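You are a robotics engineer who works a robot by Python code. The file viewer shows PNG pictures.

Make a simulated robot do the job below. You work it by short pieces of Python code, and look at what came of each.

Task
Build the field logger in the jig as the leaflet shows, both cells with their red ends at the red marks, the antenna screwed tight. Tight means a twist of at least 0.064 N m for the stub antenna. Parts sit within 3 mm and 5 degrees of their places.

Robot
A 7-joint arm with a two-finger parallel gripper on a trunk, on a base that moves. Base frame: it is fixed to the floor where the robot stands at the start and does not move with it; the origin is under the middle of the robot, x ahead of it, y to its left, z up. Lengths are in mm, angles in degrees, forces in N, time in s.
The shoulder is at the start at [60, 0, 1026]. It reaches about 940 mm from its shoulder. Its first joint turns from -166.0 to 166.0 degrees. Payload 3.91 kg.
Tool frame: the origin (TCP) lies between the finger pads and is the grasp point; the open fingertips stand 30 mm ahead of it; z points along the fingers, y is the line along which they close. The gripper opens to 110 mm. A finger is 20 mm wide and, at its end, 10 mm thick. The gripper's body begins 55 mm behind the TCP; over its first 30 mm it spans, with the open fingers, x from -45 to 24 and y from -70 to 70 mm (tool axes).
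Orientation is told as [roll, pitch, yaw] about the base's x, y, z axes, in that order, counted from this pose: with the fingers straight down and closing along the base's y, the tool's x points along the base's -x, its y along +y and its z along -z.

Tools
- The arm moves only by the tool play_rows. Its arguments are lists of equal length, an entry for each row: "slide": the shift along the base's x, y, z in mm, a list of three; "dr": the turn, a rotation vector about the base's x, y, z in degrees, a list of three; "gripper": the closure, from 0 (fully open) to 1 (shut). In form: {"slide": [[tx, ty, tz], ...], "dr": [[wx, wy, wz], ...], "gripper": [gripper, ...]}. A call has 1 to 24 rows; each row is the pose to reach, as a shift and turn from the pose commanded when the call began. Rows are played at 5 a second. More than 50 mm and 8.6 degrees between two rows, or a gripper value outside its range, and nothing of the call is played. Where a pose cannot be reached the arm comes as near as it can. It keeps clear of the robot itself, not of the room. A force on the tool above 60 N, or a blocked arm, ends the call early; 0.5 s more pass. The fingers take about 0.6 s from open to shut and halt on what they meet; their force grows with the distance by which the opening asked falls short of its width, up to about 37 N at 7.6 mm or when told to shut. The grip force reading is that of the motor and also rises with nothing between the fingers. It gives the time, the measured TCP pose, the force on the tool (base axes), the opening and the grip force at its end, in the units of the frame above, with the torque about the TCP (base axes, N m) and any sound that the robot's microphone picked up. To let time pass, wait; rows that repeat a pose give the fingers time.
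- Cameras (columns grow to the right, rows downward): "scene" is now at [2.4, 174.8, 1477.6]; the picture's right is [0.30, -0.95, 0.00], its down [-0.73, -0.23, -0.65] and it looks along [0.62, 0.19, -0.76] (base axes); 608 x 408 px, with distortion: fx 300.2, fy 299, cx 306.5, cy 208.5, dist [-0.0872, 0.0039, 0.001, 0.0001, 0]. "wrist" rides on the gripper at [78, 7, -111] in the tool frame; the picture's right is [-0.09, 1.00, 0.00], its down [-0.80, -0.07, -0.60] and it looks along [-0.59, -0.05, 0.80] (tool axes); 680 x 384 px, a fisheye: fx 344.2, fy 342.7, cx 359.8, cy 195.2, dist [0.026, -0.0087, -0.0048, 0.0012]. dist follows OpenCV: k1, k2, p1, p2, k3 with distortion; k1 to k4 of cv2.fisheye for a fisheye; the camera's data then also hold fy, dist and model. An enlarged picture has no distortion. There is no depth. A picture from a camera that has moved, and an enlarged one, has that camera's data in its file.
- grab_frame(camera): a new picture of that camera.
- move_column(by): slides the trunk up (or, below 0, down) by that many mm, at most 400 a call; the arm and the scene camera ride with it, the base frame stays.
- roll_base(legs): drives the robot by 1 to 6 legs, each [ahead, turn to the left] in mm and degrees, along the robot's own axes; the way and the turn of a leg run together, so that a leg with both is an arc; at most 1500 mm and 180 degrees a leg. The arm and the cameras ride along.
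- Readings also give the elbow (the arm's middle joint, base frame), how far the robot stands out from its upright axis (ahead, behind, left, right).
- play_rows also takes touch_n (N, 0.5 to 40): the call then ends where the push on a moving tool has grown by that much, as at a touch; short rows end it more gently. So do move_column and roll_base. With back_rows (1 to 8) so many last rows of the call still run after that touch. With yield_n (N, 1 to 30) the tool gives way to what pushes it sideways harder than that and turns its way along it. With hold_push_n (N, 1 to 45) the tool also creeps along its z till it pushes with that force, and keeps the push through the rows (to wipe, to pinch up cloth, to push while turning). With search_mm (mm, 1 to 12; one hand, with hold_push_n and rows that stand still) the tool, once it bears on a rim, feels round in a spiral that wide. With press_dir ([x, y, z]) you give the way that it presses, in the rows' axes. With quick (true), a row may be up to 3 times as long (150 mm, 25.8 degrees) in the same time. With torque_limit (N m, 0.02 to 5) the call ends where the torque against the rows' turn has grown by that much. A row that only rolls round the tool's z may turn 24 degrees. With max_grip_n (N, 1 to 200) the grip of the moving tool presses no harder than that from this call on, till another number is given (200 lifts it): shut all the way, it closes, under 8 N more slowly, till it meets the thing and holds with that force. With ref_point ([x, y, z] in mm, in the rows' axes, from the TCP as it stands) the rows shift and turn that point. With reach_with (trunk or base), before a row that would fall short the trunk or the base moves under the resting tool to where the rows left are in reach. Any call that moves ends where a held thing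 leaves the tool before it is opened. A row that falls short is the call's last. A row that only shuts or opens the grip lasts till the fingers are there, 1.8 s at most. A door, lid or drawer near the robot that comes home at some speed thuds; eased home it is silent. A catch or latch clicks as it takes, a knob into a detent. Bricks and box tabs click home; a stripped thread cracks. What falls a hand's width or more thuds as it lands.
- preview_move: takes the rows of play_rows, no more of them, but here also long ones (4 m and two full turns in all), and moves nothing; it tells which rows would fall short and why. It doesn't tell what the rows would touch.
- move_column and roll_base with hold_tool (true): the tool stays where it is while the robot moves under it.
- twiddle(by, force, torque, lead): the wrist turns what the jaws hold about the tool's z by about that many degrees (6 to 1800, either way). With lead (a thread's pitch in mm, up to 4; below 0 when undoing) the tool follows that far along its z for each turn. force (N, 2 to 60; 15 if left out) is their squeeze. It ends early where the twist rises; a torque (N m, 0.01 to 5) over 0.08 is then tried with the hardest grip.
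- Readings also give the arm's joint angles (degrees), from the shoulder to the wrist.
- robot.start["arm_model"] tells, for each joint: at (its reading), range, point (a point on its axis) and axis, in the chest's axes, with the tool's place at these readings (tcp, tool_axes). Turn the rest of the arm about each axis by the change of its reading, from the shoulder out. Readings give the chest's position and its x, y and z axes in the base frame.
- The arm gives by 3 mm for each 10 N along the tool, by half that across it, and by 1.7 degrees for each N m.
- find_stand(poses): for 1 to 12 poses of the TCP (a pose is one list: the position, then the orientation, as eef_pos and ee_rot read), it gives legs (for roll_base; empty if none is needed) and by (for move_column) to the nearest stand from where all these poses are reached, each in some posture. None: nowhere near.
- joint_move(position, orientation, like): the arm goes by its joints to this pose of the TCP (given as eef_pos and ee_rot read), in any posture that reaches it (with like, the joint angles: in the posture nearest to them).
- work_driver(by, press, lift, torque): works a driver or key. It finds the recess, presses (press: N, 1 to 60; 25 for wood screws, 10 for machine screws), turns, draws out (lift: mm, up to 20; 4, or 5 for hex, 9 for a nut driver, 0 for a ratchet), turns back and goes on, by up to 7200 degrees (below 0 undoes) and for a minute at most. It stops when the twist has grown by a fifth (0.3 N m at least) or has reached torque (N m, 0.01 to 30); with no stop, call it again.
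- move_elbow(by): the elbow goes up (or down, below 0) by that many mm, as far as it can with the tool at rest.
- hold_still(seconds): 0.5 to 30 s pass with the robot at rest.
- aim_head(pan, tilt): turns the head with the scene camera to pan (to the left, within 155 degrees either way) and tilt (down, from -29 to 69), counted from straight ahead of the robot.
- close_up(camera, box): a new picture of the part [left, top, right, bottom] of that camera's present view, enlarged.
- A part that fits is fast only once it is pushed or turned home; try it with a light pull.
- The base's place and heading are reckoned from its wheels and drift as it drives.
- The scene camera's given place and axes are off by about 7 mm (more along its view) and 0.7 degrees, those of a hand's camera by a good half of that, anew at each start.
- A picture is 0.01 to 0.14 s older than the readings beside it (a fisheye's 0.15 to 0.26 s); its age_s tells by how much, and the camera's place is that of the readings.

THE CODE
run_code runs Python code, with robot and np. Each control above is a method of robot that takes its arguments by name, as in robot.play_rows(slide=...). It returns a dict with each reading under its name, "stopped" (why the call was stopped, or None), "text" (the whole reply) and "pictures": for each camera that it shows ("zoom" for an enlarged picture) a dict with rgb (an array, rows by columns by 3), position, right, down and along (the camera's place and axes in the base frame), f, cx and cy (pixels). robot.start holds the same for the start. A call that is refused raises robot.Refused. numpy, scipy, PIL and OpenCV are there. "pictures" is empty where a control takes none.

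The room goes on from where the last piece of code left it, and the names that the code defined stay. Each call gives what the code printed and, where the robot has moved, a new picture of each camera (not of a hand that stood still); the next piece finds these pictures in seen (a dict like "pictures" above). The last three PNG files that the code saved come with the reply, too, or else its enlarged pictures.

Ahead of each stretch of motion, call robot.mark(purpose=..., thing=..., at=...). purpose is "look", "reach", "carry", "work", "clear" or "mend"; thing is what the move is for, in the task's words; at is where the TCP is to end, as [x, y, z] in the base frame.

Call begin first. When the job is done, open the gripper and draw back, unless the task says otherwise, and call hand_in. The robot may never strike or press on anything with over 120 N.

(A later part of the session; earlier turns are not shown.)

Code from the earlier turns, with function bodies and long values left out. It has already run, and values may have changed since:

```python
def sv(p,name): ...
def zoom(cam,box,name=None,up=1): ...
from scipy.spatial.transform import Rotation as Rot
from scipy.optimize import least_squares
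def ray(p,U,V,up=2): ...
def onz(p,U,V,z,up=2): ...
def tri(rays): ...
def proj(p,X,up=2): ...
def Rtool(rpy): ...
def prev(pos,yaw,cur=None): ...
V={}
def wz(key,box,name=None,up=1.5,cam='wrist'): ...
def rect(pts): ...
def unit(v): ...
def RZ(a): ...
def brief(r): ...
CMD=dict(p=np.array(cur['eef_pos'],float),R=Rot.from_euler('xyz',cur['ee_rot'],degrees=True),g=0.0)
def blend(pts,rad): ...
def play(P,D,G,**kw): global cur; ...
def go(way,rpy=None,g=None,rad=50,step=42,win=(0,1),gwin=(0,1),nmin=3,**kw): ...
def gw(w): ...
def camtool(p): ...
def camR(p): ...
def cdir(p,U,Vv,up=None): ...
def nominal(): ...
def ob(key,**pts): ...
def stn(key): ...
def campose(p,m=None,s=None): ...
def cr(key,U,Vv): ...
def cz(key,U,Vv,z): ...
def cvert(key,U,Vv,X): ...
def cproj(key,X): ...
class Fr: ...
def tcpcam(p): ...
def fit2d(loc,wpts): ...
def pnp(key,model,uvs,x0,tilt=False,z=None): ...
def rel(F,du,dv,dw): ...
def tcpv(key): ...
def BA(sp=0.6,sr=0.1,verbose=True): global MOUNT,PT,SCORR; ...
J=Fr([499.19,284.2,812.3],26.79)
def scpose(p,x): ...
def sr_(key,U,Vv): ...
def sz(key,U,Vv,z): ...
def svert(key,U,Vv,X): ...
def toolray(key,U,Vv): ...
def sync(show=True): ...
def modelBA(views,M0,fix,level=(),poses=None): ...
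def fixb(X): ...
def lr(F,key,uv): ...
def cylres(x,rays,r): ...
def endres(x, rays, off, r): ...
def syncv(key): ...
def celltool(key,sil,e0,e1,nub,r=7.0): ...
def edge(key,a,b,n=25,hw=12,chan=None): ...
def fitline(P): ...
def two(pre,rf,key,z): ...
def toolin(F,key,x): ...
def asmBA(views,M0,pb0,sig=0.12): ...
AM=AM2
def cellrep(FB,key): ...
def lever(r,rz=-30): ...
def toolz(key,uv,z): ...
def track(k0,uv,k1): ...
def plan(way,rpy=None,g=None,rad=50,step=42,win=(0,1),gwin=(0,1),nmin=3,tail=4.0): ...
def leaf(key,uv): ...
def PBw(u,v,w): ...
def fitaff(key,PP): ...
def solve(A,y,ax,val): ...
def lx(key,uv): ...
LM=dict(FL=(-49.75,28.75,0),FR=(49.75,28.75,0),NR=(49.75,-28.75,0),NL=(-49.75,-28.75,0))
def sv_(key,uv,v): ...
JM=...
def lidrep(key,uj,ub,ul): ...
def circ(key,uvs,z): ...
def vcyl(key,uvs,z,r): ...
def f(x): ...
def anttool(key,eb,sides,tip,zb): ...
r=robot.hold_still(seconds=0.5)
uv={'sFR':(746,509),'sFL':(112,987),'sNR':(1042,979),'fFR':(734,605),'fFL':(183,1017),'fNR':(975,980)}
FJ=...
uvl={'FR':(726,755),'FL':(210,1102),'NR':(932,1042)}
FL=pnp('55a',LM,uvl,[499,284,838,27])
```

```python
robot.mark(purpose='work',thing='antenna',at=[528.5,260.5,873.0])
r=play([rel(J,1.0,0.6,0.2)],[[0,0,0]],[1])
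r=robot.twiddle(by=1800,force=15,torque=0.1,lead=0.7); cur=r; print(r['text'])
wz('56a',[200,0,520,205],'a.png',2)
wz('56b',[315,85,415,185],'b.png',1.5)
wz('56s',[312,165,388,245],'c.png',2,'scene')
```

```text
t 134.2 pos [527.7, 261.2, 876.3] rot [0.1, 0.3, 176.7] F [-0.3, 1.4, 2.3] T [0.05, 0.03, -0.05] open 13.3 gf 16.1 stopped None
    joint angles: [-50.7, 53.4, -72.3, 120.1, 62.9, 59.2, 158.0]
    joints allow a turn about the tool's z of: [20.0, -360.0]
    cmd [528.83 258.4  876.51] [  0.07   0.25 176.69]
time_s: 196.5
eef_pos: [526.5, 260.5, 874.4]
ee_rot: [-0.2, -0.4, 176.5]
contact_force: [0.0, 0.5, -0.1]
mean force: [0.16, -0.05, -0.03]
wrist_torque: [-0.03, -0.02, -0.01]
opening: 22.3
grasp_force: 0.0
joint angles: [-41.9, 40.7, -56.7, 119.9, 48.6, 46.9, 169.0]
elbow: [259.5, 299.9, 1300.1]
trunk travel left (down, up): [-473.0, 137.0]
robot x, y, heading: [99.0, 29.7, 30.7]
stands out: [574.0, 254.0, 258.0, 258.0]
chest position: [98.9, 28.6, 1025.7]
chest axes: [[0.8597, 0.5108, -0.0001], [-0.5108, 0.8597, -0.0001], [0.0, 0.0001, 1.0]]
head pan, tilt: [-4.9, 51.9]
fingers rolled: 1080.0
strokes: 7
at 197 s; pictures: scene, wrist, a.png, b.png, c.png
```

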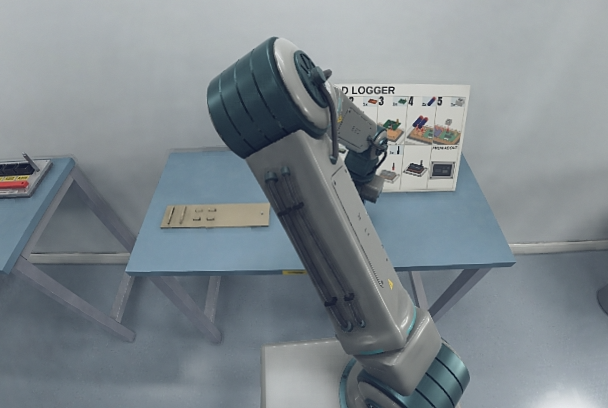

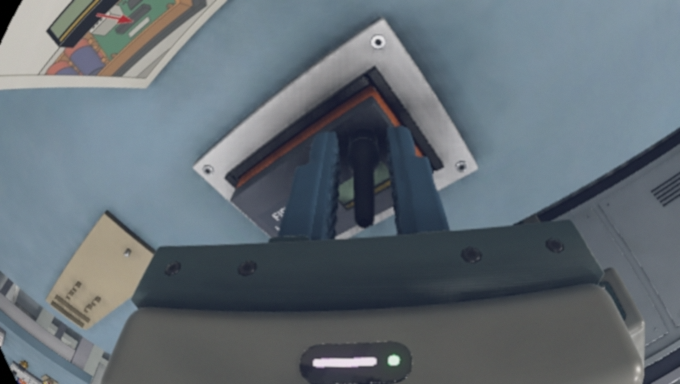

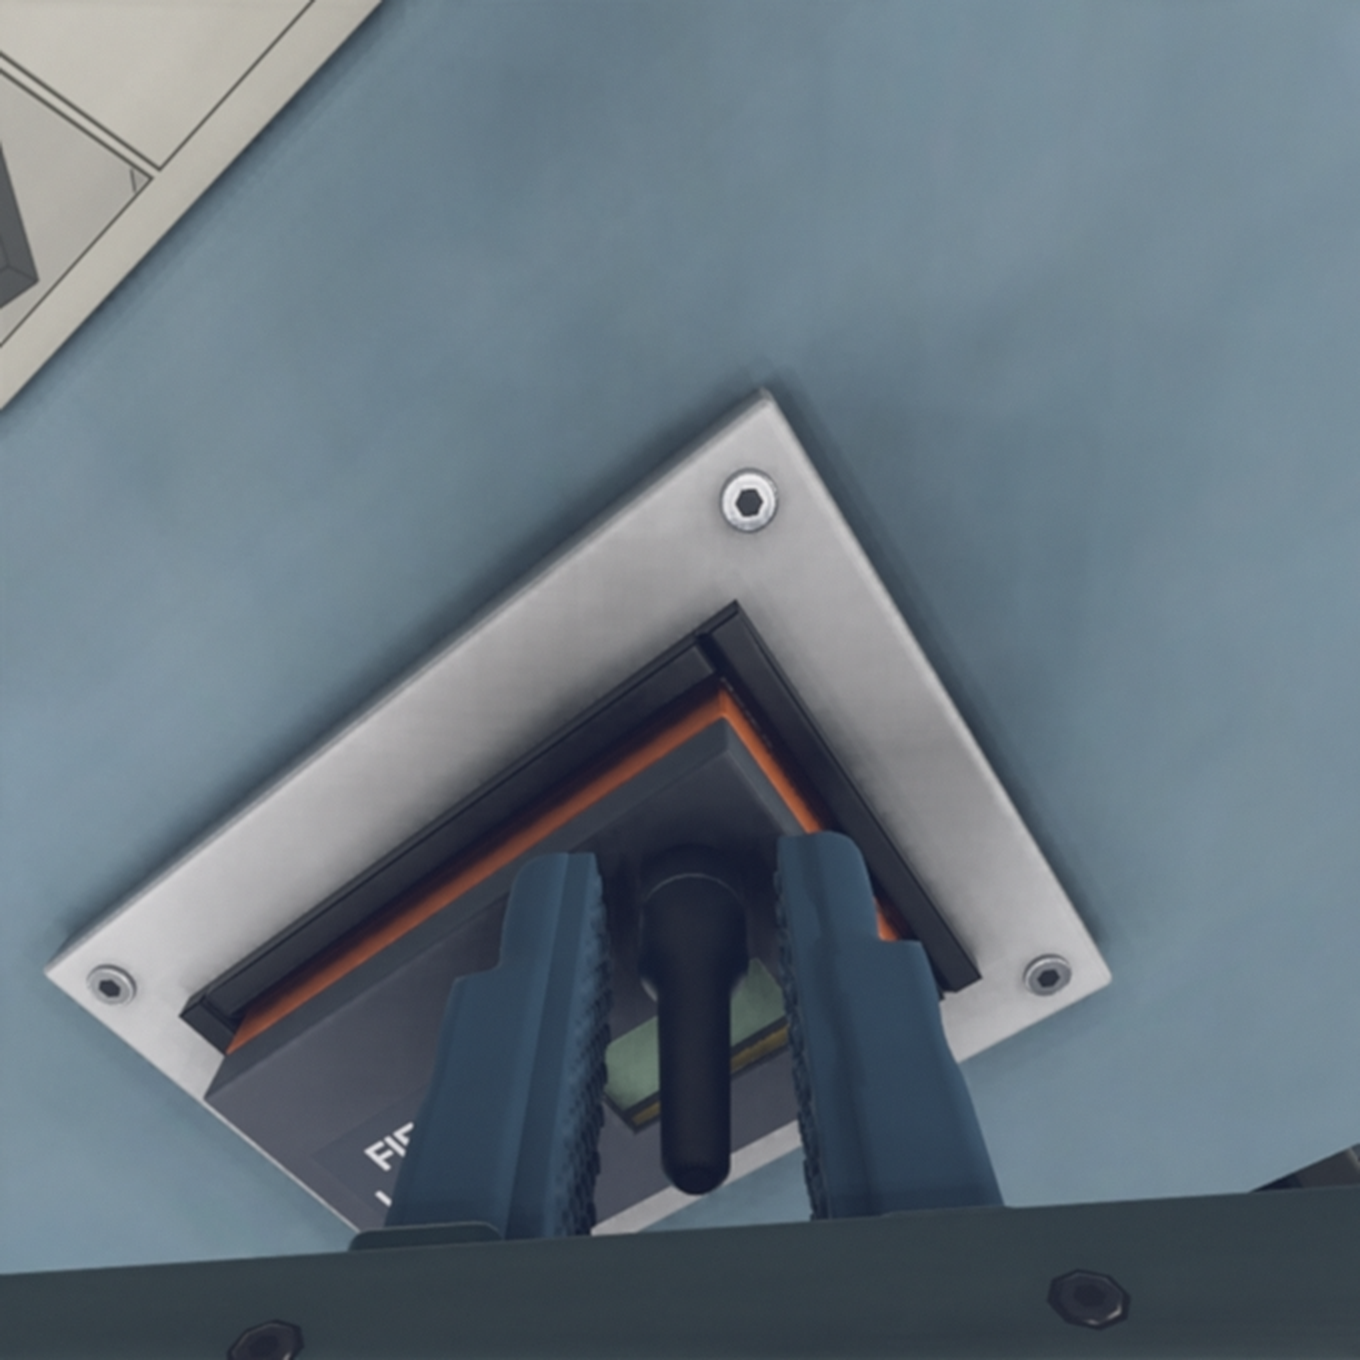

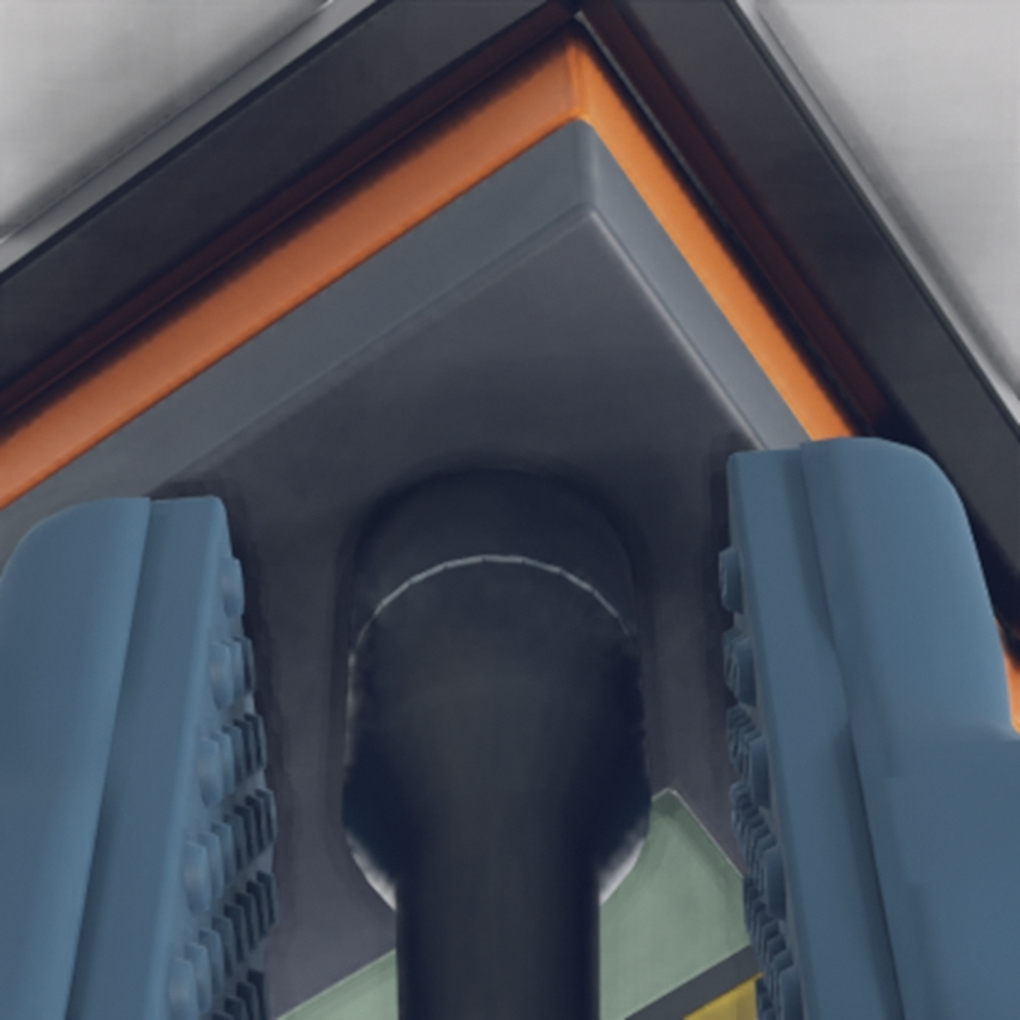

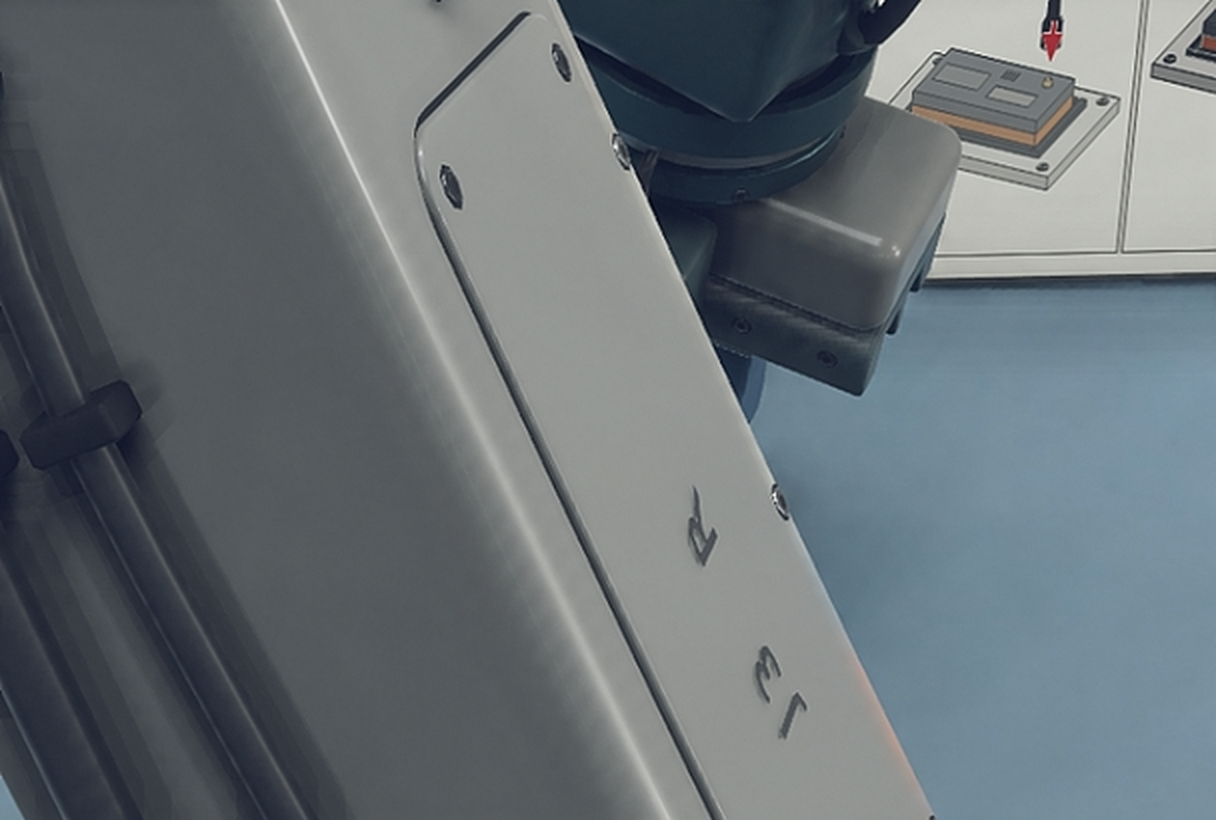

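```python
print(AM)
def ant(keyb,uring,ubot,keya,utip):
    # front points (tool +x side) of the ring and of the bottom edge, and the tip, as rays in the tool frame
    out=[]
    for k,uv in ((keyb,uring),(keyb,ubot),(keya,utip)):
        o,d=toolray(k,*uv); out.append((o,d))
    return out
A0=ant('55b',(490,596),(490,503),'55a',(696,1207)); A1=ant('56b',(491,557),(491,470),'56a',(696,1193))
o,d=A0[1]; pb=o+d*(33.7-o[2])/d[2]; print('bottom front',pb)
o,d=A0[0]; pr=o+d*(pb[0]-o[0])/d[0]; print('ring front',pr)
o,d=A0[2]; pt=o+d*(-0.5-3-o[0])/d[0]; print('tip',pt)
def f(x):
    res=[]
    for p,(o,d) in zip((pr,pb,pt),A1):
        X=p+x-o; res+=list(X-d*(X@d))
    return res
s=least_squares(f,[0,0,0]); print('shift in the tool frame',s.x,np.round(s.fun,2))
uv={'sFR':(748,502),'sFL':(109,987),'sNR':(1047,977),'fFR':(736,600),'fFL':(179,1016),'fNR':(981,978)}
FJ=pnp('56a',JM,uv,[499,284,812,27])
print(toolin(FJ,'56a',np.array([-0.5,0.06,33.7])+s.x), toolin(FJ,'56a',[0,0,33.7]))
```

```text
{'bFL': array([-49.78,  28.75,  14.51]), 'bFR': array([49.66, 28.6 , 14.49]), 'bNL': array([-49.67, -28.75,  14.5 ]), 'bNR': array([ 49.79, -28.6 ,  14.49]), 'cFL': array([-38.57,  25.78,  14.29]), 'cFR': array([-20.42,  25.87,  14.29]), 'cNL': array([-38.67, -25.51,  14.29]), 'cNR': array([-20.44, -25.53,  14.28]), 'pL': array([-38.8 ,   6.39,   2.98]), 'pR': array([-20.63,   6.43,   2.98]), 'pegL': array([ -4.3 , -19.88,  13.13]), 'pegR': array([ 41.63, -19.87,  13.17]), 'postFL': array([-4.55, 19.77,  9.85]), 'postFR': array([41.29, 19.7 ,  9.83]), 'sL': array([ -4.53, -20.22,   9.84]), 'sR': array([ 41.33, -20.09,   9.83]), 'PFL': array([-8.75, 25.41, 11.69]), 'PFR': array([46.1 , 25.48, 11.69]), 'PNR': array([ 46.16, -25.08,  11.69]), 'PNL': array([ -8.68, -25.15,  11.69]), 'PhL':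 array([ -4.25, -19.82,  11.69]), 'PhR': array([ 41.71, -19.76,  11.69]), 'PsmaT': array([35.72, 15.47, 31.77]), 'PhexN': array([35.68, 10.58, 21.78]), 'Ph1NR': array([29.71, -6.22, 16.48]), 'Ph1NL': array([ 7.73, -6.24, 16.48]), 'Ph1FL': array([ 7.72, -1.3 , 16.48]), 'Ph1FR': array([29.7 , -1.27, 16.48]), 'Ph2NR': array([ 9.7 , 12.74, 16.48]), 'Ph2NL': array([ 1.71, 12.73, 16.48]), 'Ph2FL': array([ 1.7 , 17.68, 16.48]), 'Ph2FR': array([ 9.69, 17.69, 16.48]), 'PlNR': array([ 26.78, -17.6 ,  11.69]), 'PlNL': array([ 10.77, -17.71,  11.69]), 'PlFL': array([ 10.76, -10.77,  11.69]), 'PlFR': array([ 26.73, -10.67,  11.69]), 'Ph2NRb': array([ 9.68, 12.77, 11.69]), 'Ph2NLb': array([ 1.66, 12.76, 11.69]), 'Ph1NRb': array([29.74, -6.24, 11.69]), 'Ph1NLb': array([ 7.7 , -6.27, 11.69])}
bottom front [ 6.24  0.49 33.7 ]
ring front [ 6.24  0.43 24.14]
tip [ -3.5   -0.23 -24.98]
shift in the tool frame [1.82 0.19 0.09] [-0.1  -0.03 -0.05  0.1  -0.01  0.05  0.01  0.03  0.01]
pnp 56a [500.96 281.72 813.09  26.82] res [0.32 0.07 0.29 1.11 0.33 0.35]
[34.66 14.78 28.23] [33.77 13.77 28.32]
at 197 s; pictures: none, as the robot has not moved
```

```python
robot.mark(purpose='work',thing='antenna',at=[527.7,260.2,873.0])
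r=play([rel(J,0.9,0.9,0)],[[0,0,0]],[gw(22.3)])
r=robot.twiddle(by=1080,force=15,torque=0.1,lead=0.7); cur=r; print(r['text'])
wz('57a',[200,0,520,205],'a.png',2)
wz('57b',[315,85,415,185],'b.png',1.5)
```

```text
t 197.1 pos [527.7, 259.5, 874.6] rot [-0.1, -0.4, 176.4] F [-0.2, 0.1, -0.3] T [-0.01, 0.02, -0.01] open 22.3 gf 0.2 stopped None
    joint angles: [-42.8, 41.7, -58.3, 119.9, 50.1, 47.9, 167.8]
    joints allow a turn about the tool's z of: [20.0, -360.0]
    cmd [530.04 258.01 876.51] [  0.07   0.25 176.69]
time_s: 220.0
eef_pos: [527.3, 259.2, 873.4]
ee_rot: [-0.2, 0.1, -132.9]
contact_force: [0.3, 0.8, -0.2]
mean force: [0.36, 0.3, -0.08]
wrist_torque: [-0.02, -0.04, 0.01]
opening: 22.9
grasp_force: 0.1
joint angles: [-34.1, 34.8, -45.6, 120.1, 38.9, 40.9, 126.4]
elbow: [275.6, 263.2, 1325.0]
trunk travel left (down, up): [-472.0, 138.0]
robot x, y, heading: [99.0, 29.7, 30.7]
stands out: [589.0, 254.0, 258.0, 258.0]
chest position: [98.9, 28.6, 1025.6]
chest axes: [[0.8597, 0.5107, -0.0001], [-0.5107, 0.8597, -0.0001], [0.0, 0.0001, 1.0]]
head pan, tilt: [-4.9, 51.9]
fingers rolled: 151.0
strokes: 3
stopped: the twist at the wrist rose to the torque asked for
at 220 s; pictures: scene, wrist, a.png, b.png
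```

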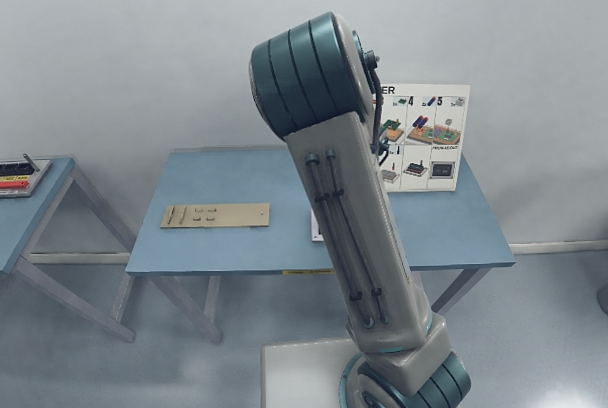

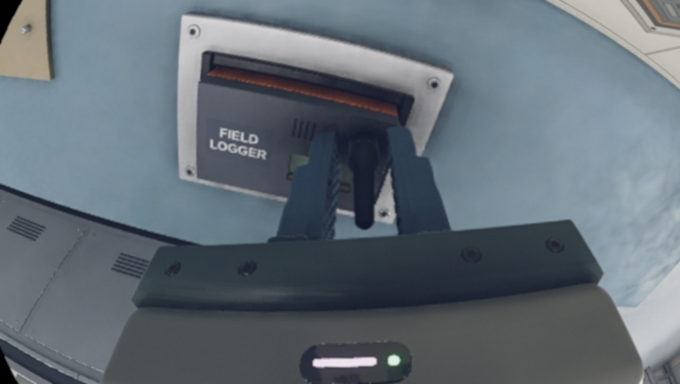

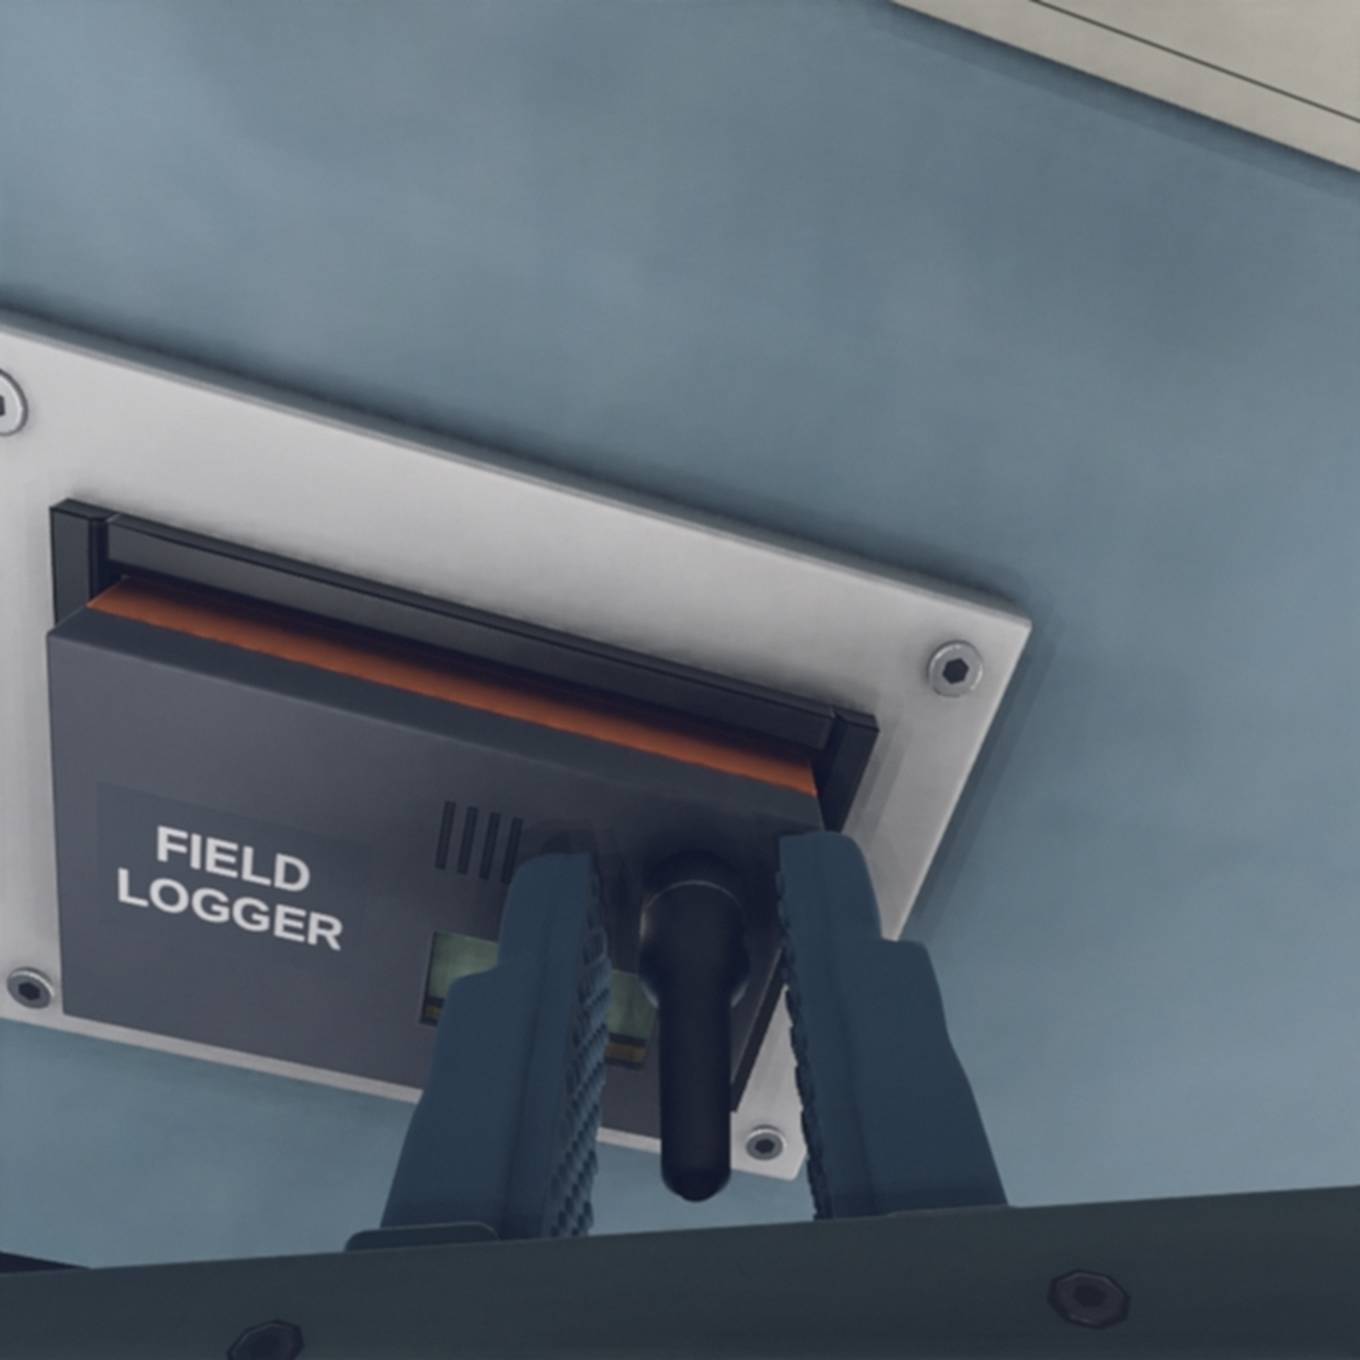

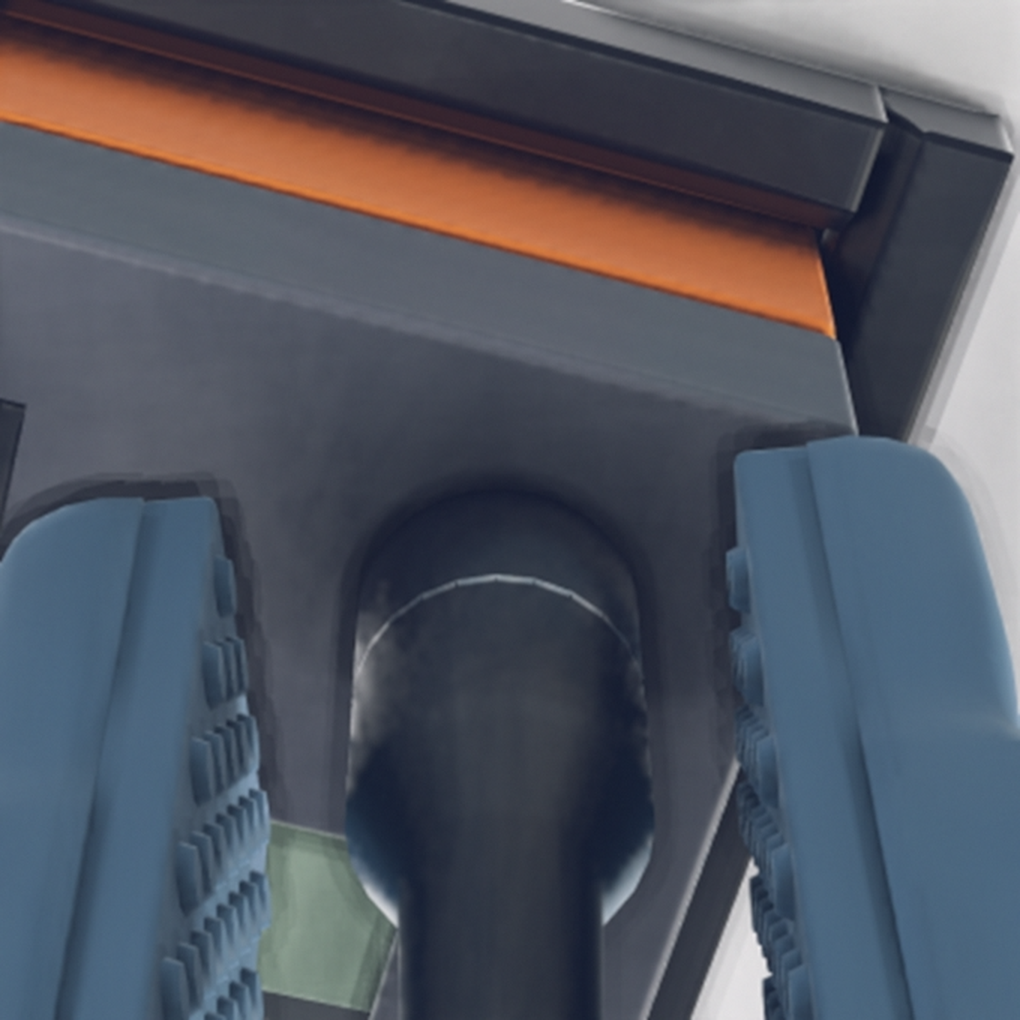

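```python
CMD['p']=np.array(cur['eef_pos'],float); CMD['R']=Rot.from_euler('xyz',cur['ee_rot'],degrees=True); CMD['g']=gw(22.9)
p0=CMD['p'].copy()
w1=p0+[0,0,125]; w2=p0+rel(J,130,-30,140)
robot.mark(purpose='clear',thing='antenna',at=np.round(w2,1).tolist())
Pp,Dp,Gp=plan([w1,w2],None,0.0,45,40,(0,1),(0,0.5),3)
print(np.round(Pp,1),np.round(Gp,2))
assert all(np.hypot(p[0],p[1])<1.0 for p in Pp if p[2]<65)
r=play(Pp,Dp,Gp)
r=robot.hold_still(seconds=0.5); cur=r
wz('58s',[305,180,381,250],'a.png',2,'scene')
```

```text
[[   0.     0.    15.3]
 [   0.     0.    45.8]
 [   0.    -0.1   84. ]
 [   3.5  -14.1  118.3]
 [  11.9  -48.5  130.6]
 [  21.   -85.4  134.9]
 [  27.3 -111.2  137.9]
 [  30.5 -124.1  139.4]
 [  31.6 -128.5  139.9]
 [  31.8 -129.5  140. ]
 [  31.8 -129.6  140. ]] [0.69 0.49 0.25 0.   0.   0.   0.   0.   0.   0.   0.  ]
t 222.4 pos [559.7, 129.1, 1014.3] rot [-0.2, 0.0, -132.9] F [0.2, 0.5, -0.3] T [0.04, 0.01, 0.03] open 109.7 gf 0.1 stopped None
    joint angles: [-30.3, 19.7, -61.1, 114.6, 20.8, 57.5, 122.7]
    joints allow a turn about the tool's z of: [90.0, -310.0]
    cmd [ 559.11  129.63 1013.4 ] [  -0.2    0.1 -132.9]
at 223 s; pictures: scene, wrist, a.png
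```

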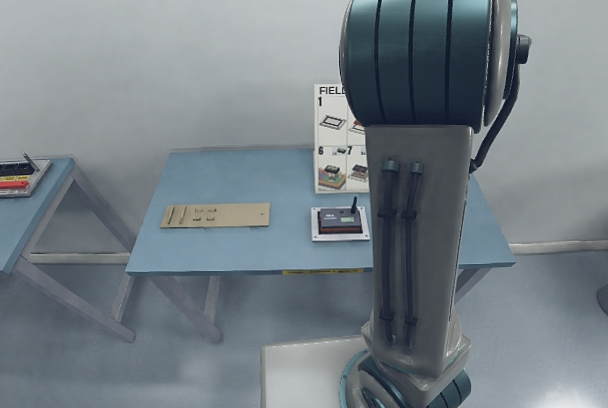

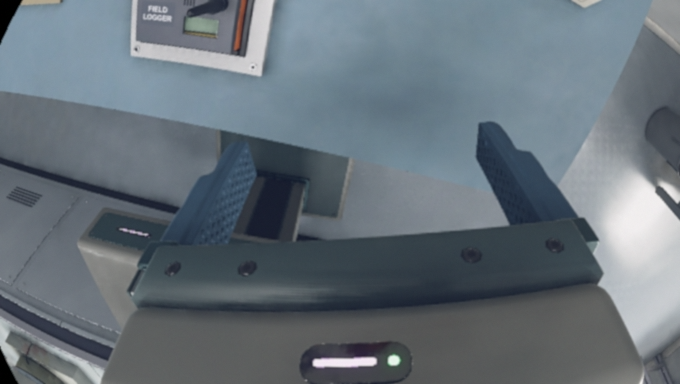

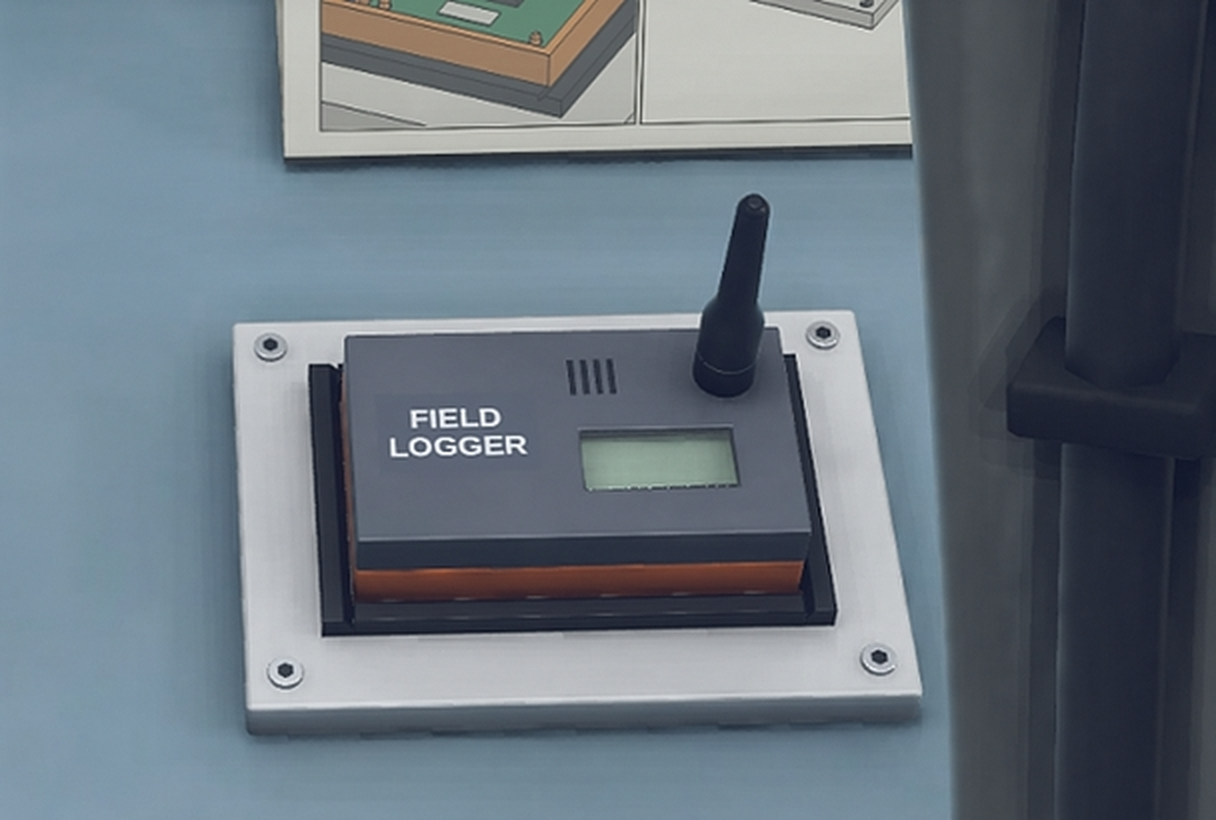

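```python
p=V['58s']
def ray(p,U,Vv):
    U=(U+0.5)/p['up']-0.5; Vv=(Vv+0.5)/p['up']-0.5
    d=np.array(p['along'])+np.array(p['right'])*(U-p['cx'])/p['f']+np.array(p['down'])*(Vv-p['cy'])/p['f']
    return np.array(p['position']),d/np.linalg.norm(d)
def atz(U,Vv,z):
    o,d=ray(p,U,Vv); return o+d*(z-o[2])/d[2]
b=atz(724,375,840.5); t=atz(753,205,898.5)
print(b,t,'lean deg',np.degrees(np.arctan(np.hypot(*(t-b)[:2])/58)))
wz('58w',[120,0,290,90],'b.png',2)
```

```text
[519.79 252.54 840.5 ] [521.39 254.02 898.5 ] lean deg 2.1511068883388362
at 223 s; pictures: b.png
```

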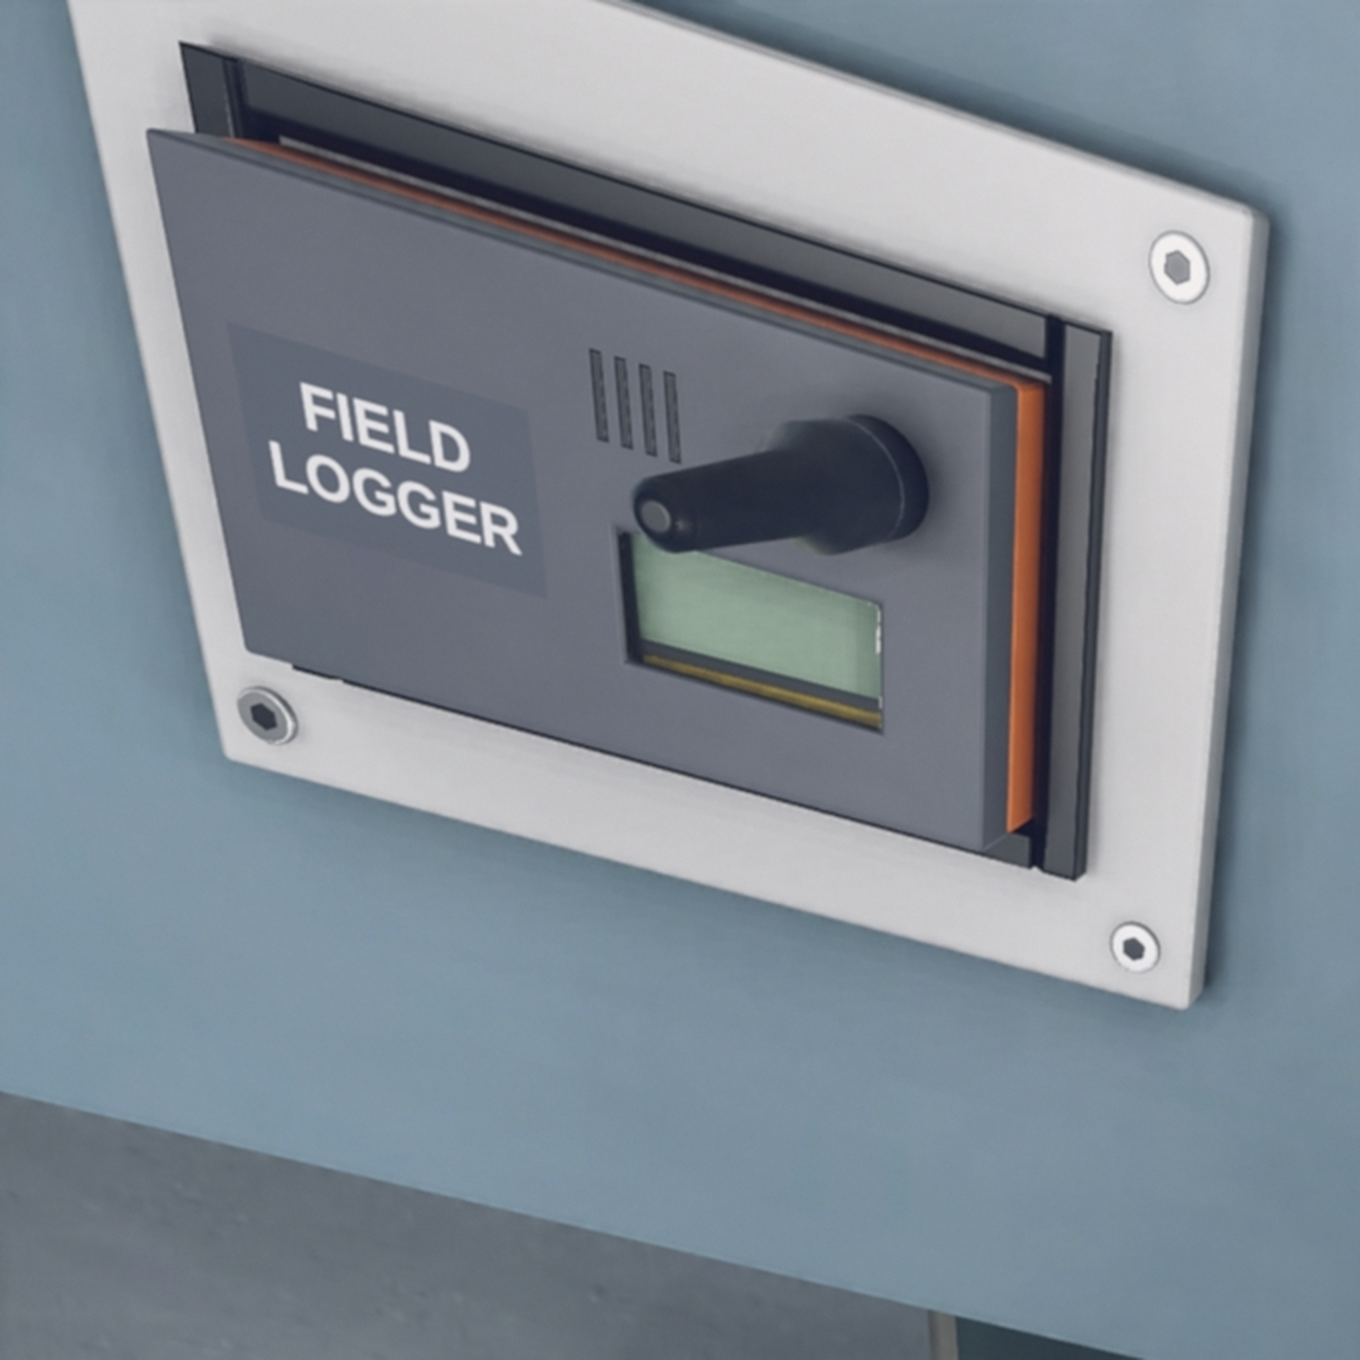

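Request:
hand_in()

```text
Handed in.
```

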